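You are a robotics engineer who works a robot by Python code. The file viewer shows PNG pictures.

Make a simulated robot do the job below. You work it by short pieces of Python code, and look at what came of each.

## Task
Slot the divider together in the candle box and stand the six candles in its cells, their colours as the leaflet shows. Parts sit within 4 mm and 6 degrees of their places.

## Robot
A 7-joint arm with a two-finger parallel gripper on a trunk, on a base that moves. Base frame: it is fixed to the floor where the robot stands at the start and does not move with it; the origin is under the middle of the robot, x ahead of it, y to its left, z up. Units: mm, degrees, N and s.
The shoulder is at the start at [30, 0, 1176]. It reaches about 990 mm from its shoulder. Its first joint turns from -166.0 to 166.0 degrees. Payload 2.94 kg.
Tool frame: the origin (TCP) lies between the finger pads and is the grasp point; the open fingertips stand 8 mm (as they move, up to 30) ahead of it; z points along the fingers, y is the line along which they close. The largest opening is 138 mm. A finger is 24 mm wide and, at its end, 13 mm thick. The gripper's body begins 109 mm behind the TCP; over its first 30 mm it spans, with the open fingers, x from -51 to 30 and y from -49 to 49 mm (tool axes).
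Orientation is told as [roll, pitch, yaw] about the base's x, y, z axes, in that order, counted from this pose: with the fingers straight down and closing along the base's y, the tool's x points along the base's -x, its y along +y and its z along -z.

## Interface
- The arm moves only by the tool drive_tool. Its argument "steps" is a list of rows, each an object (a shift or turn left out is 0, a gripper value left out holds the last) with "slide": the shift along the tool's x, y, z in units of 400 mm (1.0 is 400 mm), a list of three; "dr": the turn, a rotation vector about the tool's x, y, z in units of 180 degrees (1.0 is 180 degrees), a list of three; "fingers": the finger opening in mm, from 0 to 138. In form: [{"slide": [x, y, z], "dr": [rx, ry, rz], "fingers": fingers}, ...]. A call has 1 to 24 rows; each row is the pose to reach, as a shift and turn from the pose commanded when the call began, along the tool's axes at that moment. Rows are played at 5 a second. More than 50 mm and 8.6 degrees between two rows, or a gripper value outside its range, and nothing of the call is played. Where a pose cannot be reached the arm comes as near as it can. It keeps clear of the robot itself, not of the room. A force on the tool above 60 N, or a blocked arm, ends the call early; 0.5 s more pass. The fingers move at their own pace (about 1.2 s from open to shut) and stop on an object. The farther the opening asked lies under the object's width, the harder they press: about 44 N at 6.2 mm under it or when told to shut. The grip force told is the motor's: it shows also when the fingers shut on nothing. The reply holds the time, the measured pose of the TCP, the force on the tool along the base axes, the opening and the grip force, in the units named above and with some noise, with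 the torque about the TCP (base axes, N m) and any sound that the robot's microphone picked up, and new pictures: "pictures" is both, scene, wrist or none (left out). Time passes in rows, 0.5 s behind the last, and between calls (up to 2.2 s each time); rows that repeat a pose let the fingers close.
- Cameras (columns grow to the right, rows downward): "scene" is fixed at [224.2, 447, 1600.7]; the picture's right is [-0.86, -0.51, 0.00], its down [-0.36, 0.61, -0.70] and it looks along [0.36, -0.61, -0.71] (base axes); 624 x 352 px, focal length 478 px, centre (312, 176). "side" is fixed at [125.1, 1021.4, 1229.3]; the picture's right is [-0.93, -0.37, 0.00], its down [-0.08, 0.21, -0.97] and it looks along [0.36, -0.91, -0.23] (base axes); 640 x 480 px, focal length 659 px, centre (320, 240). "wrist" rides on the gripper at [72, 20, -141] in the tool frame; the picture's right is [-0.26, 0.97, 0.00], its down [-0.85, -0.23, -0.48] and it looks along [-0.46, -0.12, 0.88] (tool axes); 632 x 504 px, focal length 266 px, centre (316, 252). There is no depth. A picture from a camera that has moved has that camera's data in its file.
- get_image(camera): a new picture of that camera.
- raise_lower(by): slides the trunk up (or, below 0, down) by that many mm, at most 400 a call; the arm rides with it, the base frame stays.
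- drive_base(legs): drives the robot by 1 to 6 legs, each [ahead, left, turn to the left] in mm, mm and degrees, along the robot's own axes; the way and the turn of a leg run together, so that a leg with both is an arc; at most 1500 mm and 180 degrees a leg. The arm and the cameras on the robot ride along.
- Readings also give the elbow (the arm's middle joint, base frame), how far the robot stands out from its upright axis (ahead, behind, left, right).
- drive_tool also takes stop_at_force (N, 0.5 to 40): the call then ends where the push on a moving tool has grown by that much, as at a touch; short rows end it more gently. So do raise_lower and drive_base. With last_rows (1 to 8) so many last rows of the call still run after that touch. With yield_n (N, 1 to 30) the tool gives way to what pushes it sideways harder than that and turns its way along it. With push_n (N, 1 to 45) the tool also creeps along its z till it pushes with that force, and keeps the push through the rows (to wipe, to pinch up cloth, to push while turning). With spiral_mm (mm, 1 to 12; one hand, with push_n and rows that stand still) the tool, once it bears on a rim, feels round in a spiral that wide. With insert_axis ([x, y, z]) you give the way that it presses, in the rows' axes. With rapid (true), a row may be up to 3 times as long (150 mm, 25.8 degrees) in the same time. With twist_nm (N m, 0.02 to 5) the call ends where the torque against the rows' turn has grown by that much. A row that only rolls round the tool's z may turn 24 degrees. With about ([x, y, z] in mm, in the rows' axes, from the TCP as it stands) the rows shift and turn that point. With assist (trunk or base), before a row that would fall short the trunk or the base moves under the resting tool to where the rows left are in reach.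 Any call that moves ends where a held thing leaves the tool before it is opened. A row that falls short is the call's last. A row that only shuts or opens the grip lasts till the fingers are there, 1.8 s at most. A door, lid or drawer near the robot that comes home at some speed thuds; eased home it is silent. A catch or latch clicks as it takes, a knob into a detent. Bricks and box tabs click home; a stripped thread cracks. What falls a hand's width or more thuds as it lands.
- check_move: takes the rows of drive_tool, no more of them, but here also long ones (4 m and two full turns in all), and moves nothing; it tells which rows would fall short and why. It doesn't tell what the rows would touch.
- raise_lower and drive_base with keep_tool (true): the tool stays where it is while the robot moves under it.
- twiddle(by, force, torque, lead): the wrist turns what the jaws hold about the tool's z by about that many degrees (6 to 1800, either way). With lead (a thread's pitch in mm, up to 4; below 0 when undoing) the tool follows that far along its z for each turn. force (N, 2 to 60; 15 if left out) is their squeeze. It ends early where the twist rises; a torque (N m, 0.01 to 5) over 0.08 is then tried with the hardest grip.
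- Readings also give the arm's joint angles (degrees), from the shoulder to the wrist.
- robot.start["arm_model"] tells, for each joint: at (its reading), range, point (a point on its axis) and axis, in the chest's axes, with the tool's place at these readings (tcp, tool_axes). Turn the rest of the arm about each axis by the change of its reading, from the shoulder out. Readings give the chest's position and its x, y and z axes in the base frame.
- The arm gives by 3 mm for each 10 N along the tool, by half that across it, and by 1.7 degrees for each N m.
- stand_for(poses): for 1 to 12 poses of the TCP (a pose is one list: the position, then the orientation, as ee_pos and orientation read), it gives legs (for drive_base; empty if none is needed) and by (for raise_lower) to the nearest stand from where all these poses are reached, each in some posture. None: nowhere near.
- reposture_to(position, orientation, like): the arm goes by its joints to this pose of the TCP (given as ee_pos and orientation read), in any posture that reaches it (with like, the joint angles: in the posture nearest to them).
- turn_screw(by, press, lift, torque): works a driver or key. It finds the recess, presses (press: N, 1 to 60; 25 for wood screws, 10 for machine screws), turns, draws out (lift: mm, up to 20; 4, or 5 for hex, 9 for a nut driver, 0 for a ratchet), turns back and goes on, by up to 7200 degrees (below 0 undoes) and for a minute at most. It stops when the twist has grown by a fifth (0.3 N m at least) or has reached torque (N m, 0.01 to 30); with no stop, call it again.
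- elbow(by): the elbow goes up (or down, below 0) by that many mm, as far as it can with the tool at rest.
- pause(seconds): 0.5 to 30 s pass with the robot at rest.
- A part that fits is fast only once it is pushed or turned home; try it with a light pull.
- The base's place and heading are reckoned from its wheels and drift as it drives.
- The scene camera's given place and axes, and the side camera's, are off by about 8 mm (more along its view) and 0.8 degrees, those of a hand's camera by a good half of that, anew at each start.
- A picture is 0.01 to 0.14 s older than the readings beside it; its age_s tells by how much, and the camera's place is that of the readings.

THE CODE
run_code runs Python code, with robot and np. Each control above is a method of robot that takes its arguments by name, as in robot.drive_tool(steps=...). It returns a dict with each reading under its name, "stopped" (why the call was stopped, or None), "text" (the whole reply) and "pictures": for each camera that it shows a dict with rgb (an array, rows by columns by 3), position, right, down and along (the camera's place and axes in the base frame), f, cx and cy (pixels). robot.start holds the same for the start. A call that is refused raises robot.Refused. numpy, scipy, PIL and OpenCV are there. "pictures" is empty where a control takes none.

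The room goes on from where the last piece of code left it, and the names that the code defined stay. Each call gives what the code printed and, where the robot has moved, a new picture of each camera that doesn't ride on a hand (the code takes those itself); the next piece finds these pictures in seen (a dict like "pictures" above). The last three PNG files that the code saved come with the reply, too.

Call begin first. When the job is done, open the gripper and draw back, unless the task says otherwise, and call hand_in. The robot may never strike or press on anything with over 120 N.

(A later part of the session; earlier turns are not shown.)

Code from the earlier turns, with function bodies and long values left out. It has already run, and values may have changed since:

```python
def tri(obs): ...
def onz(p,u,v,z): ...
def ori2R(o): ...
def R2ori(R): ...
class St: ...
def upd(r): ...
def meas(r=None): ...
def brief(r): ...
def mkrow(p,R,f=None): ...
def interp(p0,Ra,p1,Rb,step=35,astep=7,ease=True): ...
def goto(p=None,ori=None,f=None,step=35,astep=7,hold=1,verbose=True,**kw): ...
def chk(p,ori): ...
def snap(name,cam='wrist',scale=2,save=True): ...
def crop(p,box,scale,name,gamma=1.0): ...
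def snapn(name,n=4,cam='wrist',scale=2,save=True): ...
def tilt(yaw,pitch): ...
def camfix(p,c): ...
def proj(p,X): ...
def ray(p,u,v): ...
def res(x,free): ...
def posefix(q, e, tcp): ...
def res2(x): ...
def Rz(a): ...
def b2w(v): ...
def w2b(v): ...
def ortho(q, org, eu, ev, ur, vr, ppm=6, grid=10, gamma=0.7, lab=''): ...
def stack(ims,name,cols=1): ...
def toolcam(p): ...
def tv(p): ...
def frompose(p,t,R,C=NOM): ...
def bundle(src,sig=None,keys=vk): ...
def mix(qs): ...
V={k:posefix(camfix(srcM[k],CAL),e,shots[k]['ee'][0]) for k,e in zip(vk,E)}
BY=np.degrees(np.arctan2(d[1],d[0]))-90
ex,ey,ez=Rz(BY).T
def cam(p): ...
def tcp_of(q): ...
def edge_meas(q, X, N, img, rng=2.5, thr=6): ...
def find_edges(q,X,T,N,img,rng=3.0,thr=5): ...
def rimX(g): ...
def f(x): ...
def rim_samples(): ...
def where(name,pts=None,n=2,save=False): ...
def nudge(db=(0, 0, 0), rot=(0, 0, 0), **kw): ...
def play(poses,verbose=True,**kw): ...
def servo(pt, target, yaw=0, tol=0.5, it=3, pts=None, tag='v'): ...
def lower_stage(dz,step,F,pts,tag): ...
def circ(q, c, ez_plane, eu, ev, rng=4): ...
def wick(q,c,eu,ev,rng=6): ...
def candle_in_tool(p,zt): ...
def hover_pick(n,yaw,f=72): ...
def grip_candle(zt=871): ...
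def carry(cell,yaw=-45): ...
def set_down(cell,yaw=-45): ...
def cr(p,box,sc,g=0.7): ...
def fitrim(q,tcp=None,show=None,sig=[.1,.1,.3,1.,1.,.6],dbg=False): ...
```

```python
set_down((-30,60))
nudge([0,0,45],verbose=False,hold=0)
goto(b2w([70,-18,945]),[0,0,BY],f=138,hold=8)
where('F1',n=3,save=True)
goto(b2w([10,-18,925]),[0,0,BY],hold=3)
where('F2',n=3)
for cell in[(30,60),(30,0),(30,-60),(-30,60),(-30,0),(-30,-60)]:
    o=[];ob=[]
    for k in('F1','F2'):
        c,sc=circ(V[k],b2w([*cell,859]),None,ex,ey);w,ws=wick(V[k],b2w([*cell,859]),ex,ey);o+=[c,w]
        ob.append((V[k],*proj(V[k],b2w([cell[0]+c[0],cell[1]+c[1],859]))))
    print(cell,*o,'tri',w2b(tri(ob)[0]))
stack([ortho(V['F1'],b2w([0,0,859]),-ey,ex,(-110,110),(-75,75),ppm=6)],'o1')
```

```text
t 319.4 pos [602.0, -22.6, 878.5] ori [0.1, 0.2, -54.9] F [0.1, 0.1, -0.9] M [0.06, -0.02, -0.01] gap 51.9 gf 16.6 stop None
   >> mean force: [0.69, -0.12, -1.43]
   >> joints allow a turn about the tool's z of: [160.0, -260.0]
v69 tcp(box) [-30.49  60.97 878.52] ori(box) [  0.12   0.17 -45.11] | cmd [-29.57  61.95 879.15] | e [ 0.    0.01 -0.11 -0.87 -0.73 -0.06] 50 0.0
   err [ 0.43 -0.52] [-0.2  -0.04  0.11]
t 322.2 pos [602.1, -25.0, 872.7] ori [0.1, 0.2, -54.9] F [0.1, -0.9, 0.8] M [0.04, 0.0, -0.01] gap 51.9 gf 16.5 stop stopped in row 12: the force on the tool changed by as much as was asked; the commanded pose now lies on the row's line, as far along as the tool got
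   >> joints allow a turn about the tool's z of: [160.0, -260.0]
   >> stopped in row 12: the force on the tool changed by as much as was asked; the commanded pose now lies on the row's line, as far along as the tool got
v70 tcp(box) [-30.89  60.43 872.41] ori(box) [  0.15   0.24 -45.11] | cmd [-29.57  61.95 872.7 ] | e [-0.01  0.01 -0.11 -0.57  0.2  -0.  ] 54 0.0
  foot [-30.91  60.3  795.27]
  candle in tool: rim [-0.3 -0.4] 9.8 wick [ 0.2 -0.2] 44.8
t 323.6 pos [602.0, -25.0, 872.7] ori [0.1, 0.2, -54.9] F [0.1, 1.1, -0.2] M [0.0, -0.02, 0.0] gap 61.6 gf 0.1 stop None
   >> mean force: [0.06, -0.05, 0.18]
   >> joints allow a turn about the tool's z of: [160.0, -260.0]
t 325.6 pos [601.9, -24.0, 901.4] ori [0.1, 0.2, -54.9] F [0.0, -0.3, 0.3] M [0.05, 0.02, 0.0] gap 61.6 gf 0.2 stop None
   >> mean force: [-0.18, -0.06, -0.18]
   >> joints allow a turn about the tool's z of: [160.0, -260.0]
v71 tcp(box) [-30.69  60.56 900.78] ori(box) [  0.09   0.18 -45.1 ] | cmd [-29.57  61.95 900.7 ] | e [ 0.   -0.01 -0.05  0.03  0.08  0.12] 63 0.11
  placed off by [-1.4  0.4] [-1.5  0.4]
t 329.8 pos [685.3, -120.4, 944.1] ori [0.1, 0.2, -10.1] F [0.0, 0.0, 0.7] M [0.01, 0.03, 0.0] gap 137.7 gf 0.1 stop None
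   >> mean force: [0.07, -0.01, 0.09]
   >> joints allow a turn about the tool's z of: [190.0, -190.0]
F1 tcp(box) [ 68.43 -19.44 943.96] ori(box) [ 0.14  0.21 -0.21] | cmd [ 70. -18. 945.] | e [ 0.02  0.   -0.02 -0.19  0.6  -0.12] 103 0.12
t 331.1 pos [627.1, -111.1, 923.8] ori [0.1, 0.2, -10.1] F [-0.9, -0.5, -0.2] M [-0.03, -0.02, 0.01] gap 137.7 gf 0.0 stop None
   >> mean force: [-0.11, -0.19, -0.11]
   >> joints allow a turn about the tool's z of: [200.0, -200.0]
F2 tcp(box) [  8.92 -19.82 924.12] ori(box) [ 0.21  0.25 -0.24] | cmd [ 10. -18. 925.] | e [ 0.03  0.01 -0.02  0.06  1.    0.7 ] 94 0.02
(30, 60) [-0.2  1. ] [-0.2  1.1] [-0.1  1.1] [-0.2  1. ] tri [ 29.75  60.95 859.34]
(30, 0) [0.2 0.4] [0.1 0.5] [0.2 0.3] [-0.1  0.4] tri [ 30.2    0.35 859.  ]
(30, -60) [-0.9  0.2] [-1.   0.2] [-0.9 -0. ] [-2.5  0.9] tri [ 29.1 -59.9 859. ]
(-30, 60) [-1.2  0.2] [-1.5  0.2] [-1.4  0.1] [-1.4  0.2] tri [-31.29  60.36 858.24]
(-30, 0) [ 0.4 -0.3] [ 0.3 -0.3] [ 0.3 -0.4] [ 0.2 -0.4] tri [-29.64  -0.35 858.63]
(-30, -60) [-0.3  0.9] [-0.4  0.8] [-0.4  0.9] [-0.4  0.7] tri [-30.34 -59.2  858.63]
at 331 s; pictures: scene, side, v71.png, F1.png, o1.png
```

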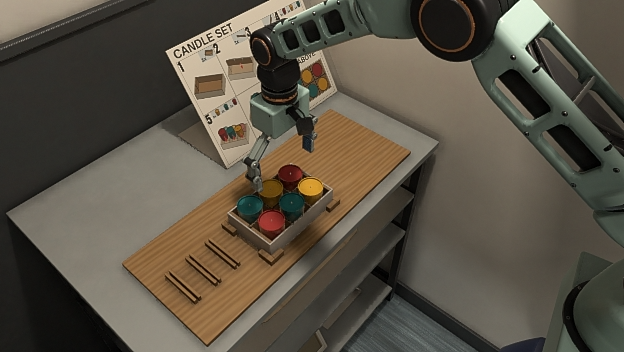

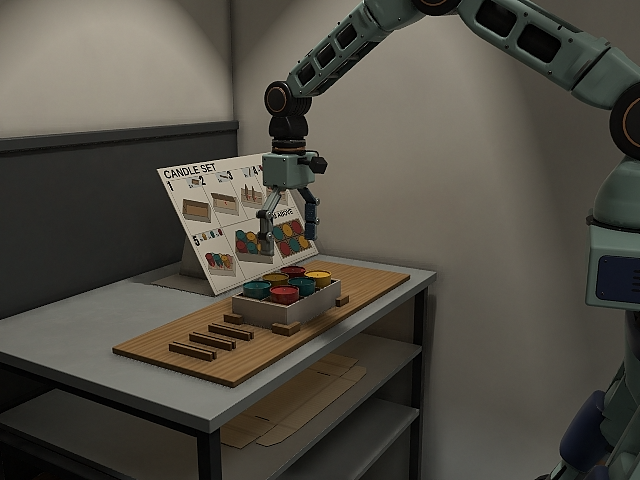

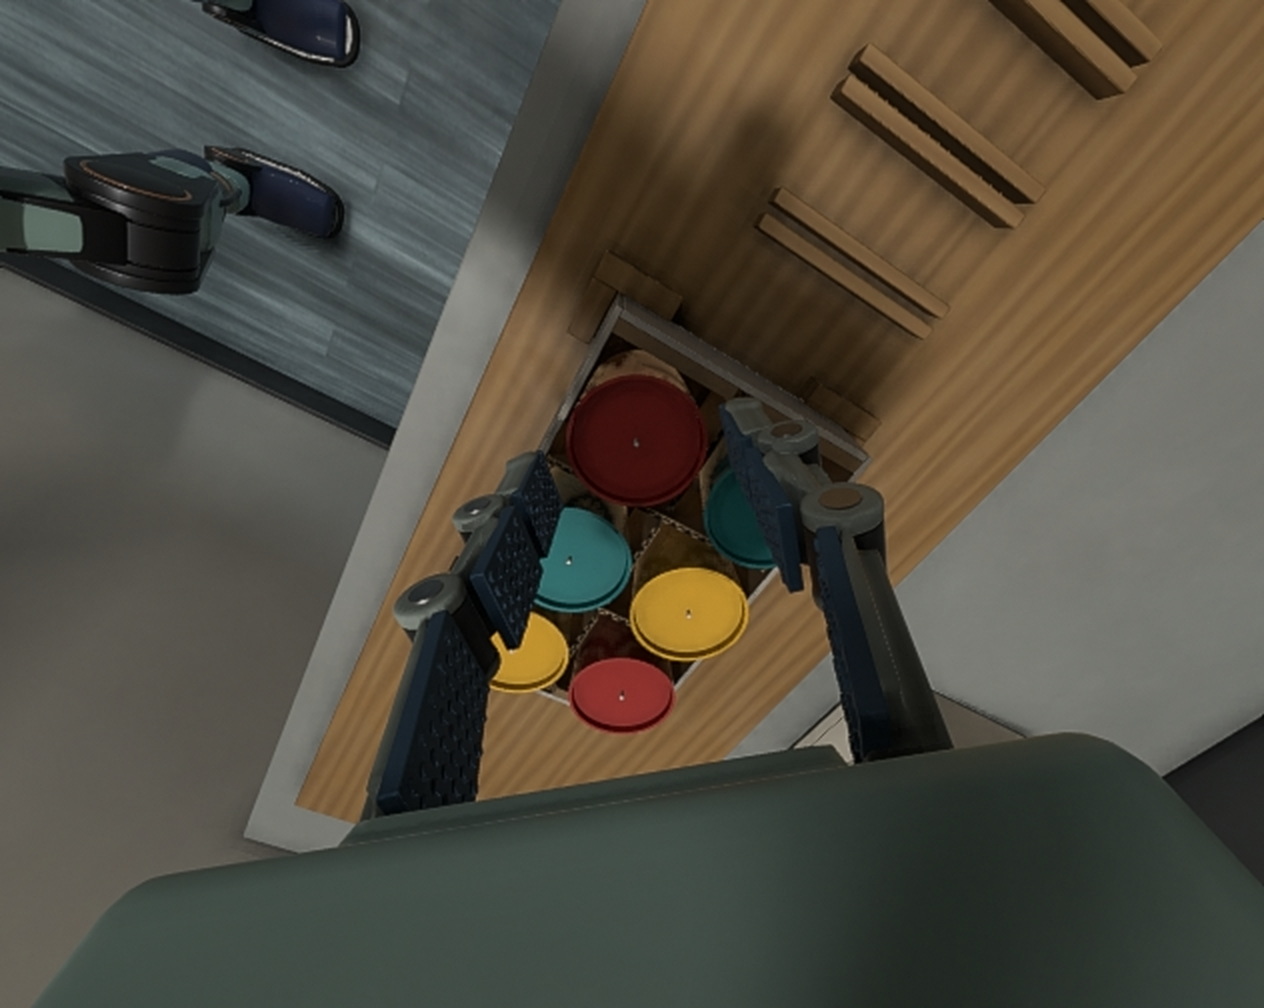

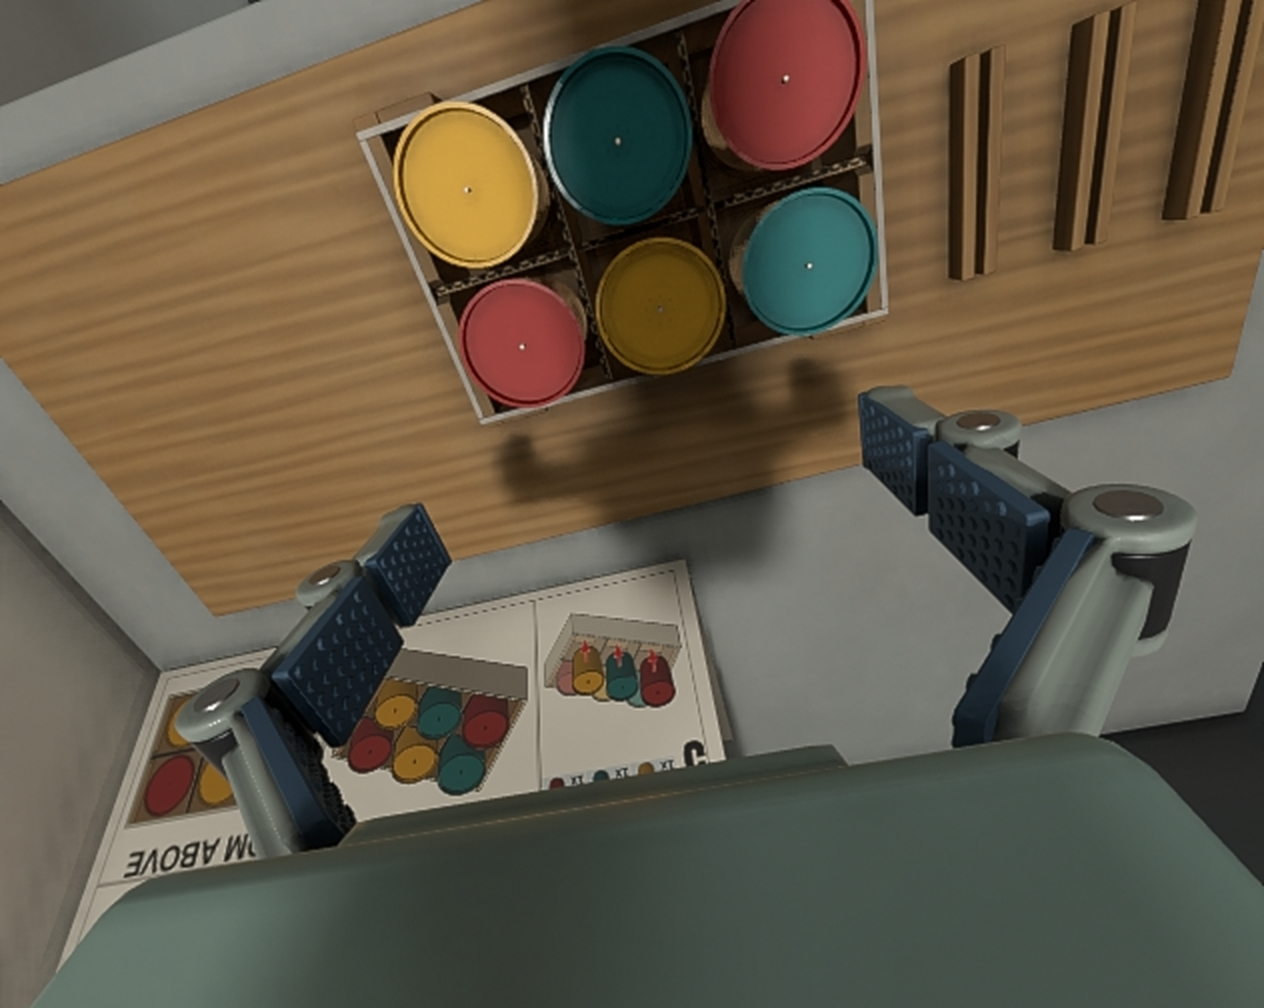

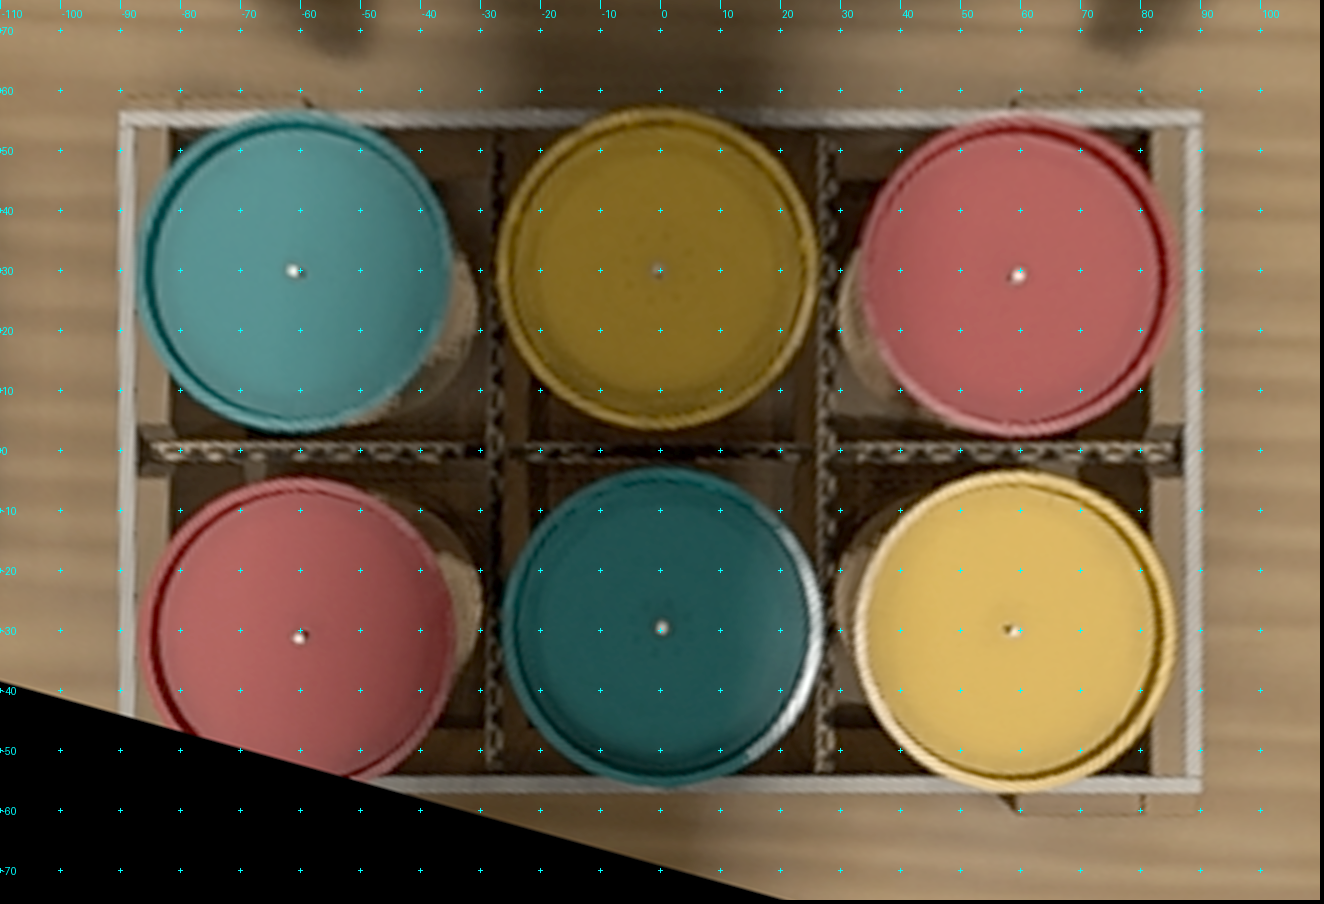

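```python
nudge([0,0,100],verbose=False,hold=0)
goto([400,-150,1090],[0,0,0],f=138,hold=2)
robot.pause(seconds=2)
pS=snapn('sc2',n=2,cam='scene',save=False);pD=snapn('sd2',n=2,cam='side',save=False)
stack([cr(pS,(160,0,420,280),3,0.85),cr(pD,(150,140,410,350),3,0.85)],'o1',2)
```

```text
t 334.6 pos [397.6, -152.1, 1089.7] ori [0.0, 0.1, -0.3] F [0.2, 0.2, 0.4] M [0.01, 0.0, -0.02] gap 137.7 gf 0.0 stop None
   >> mean force: [0.33, -0.26, 0.14]
   >> joints allow a turn about the tool's z of: [200.0, -150.0]
at 337 s; pictures: scene, side, o1.png
```

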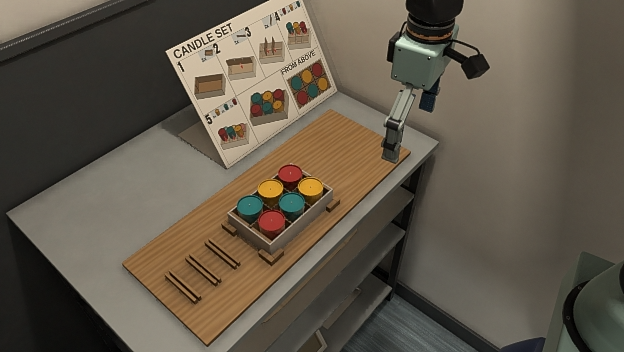

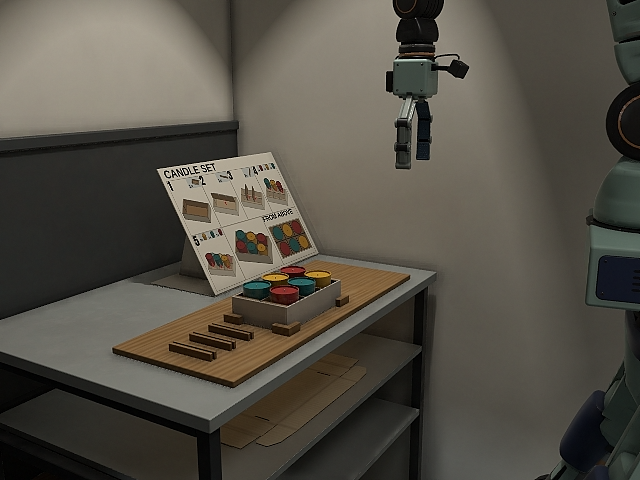

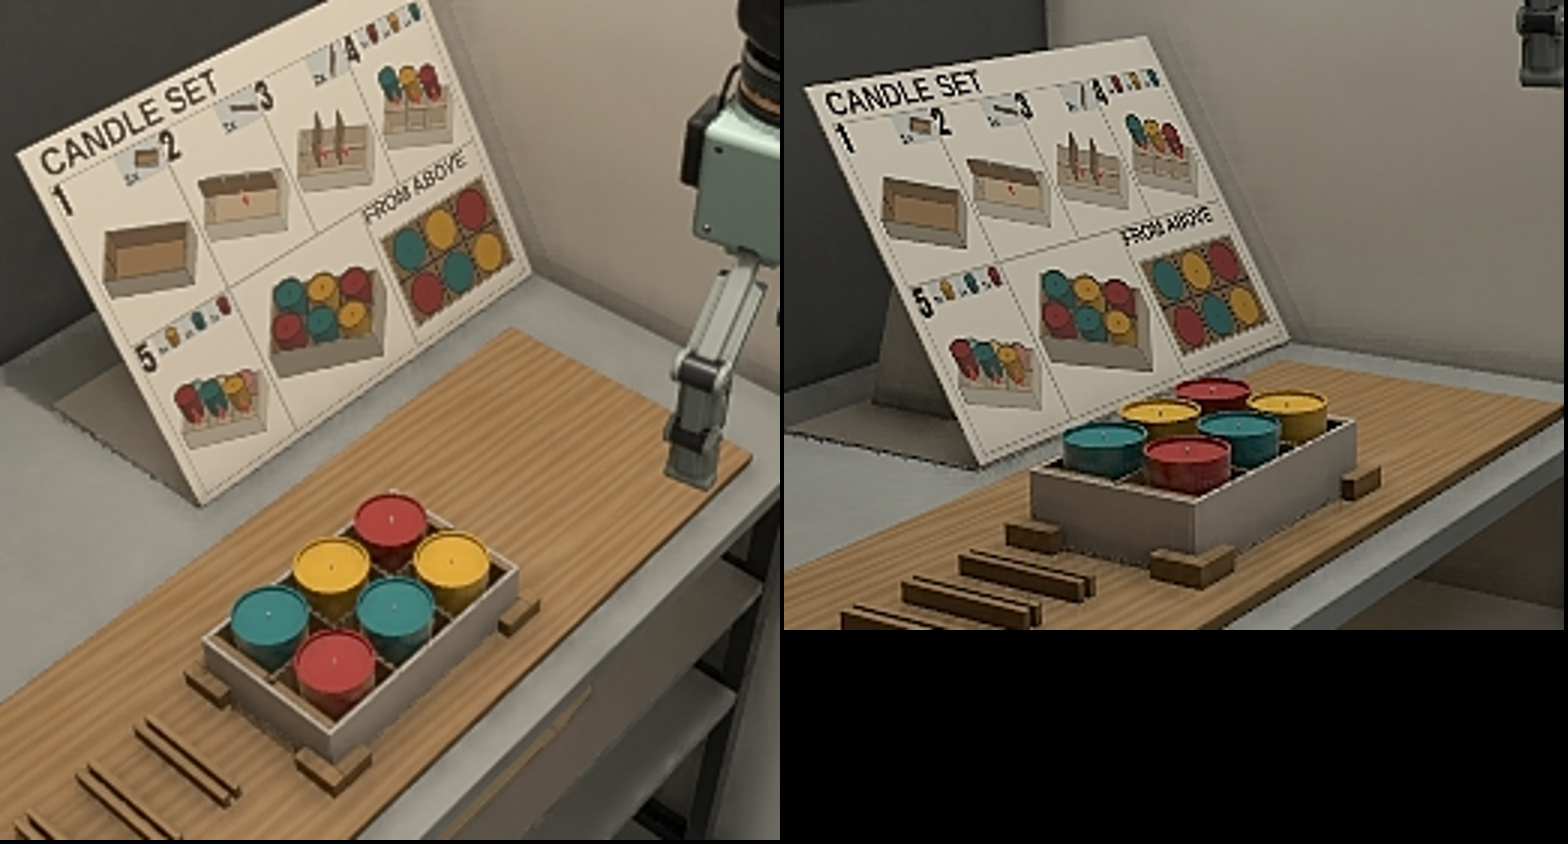

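Request:
hand_in()

```text
Handed in.
```

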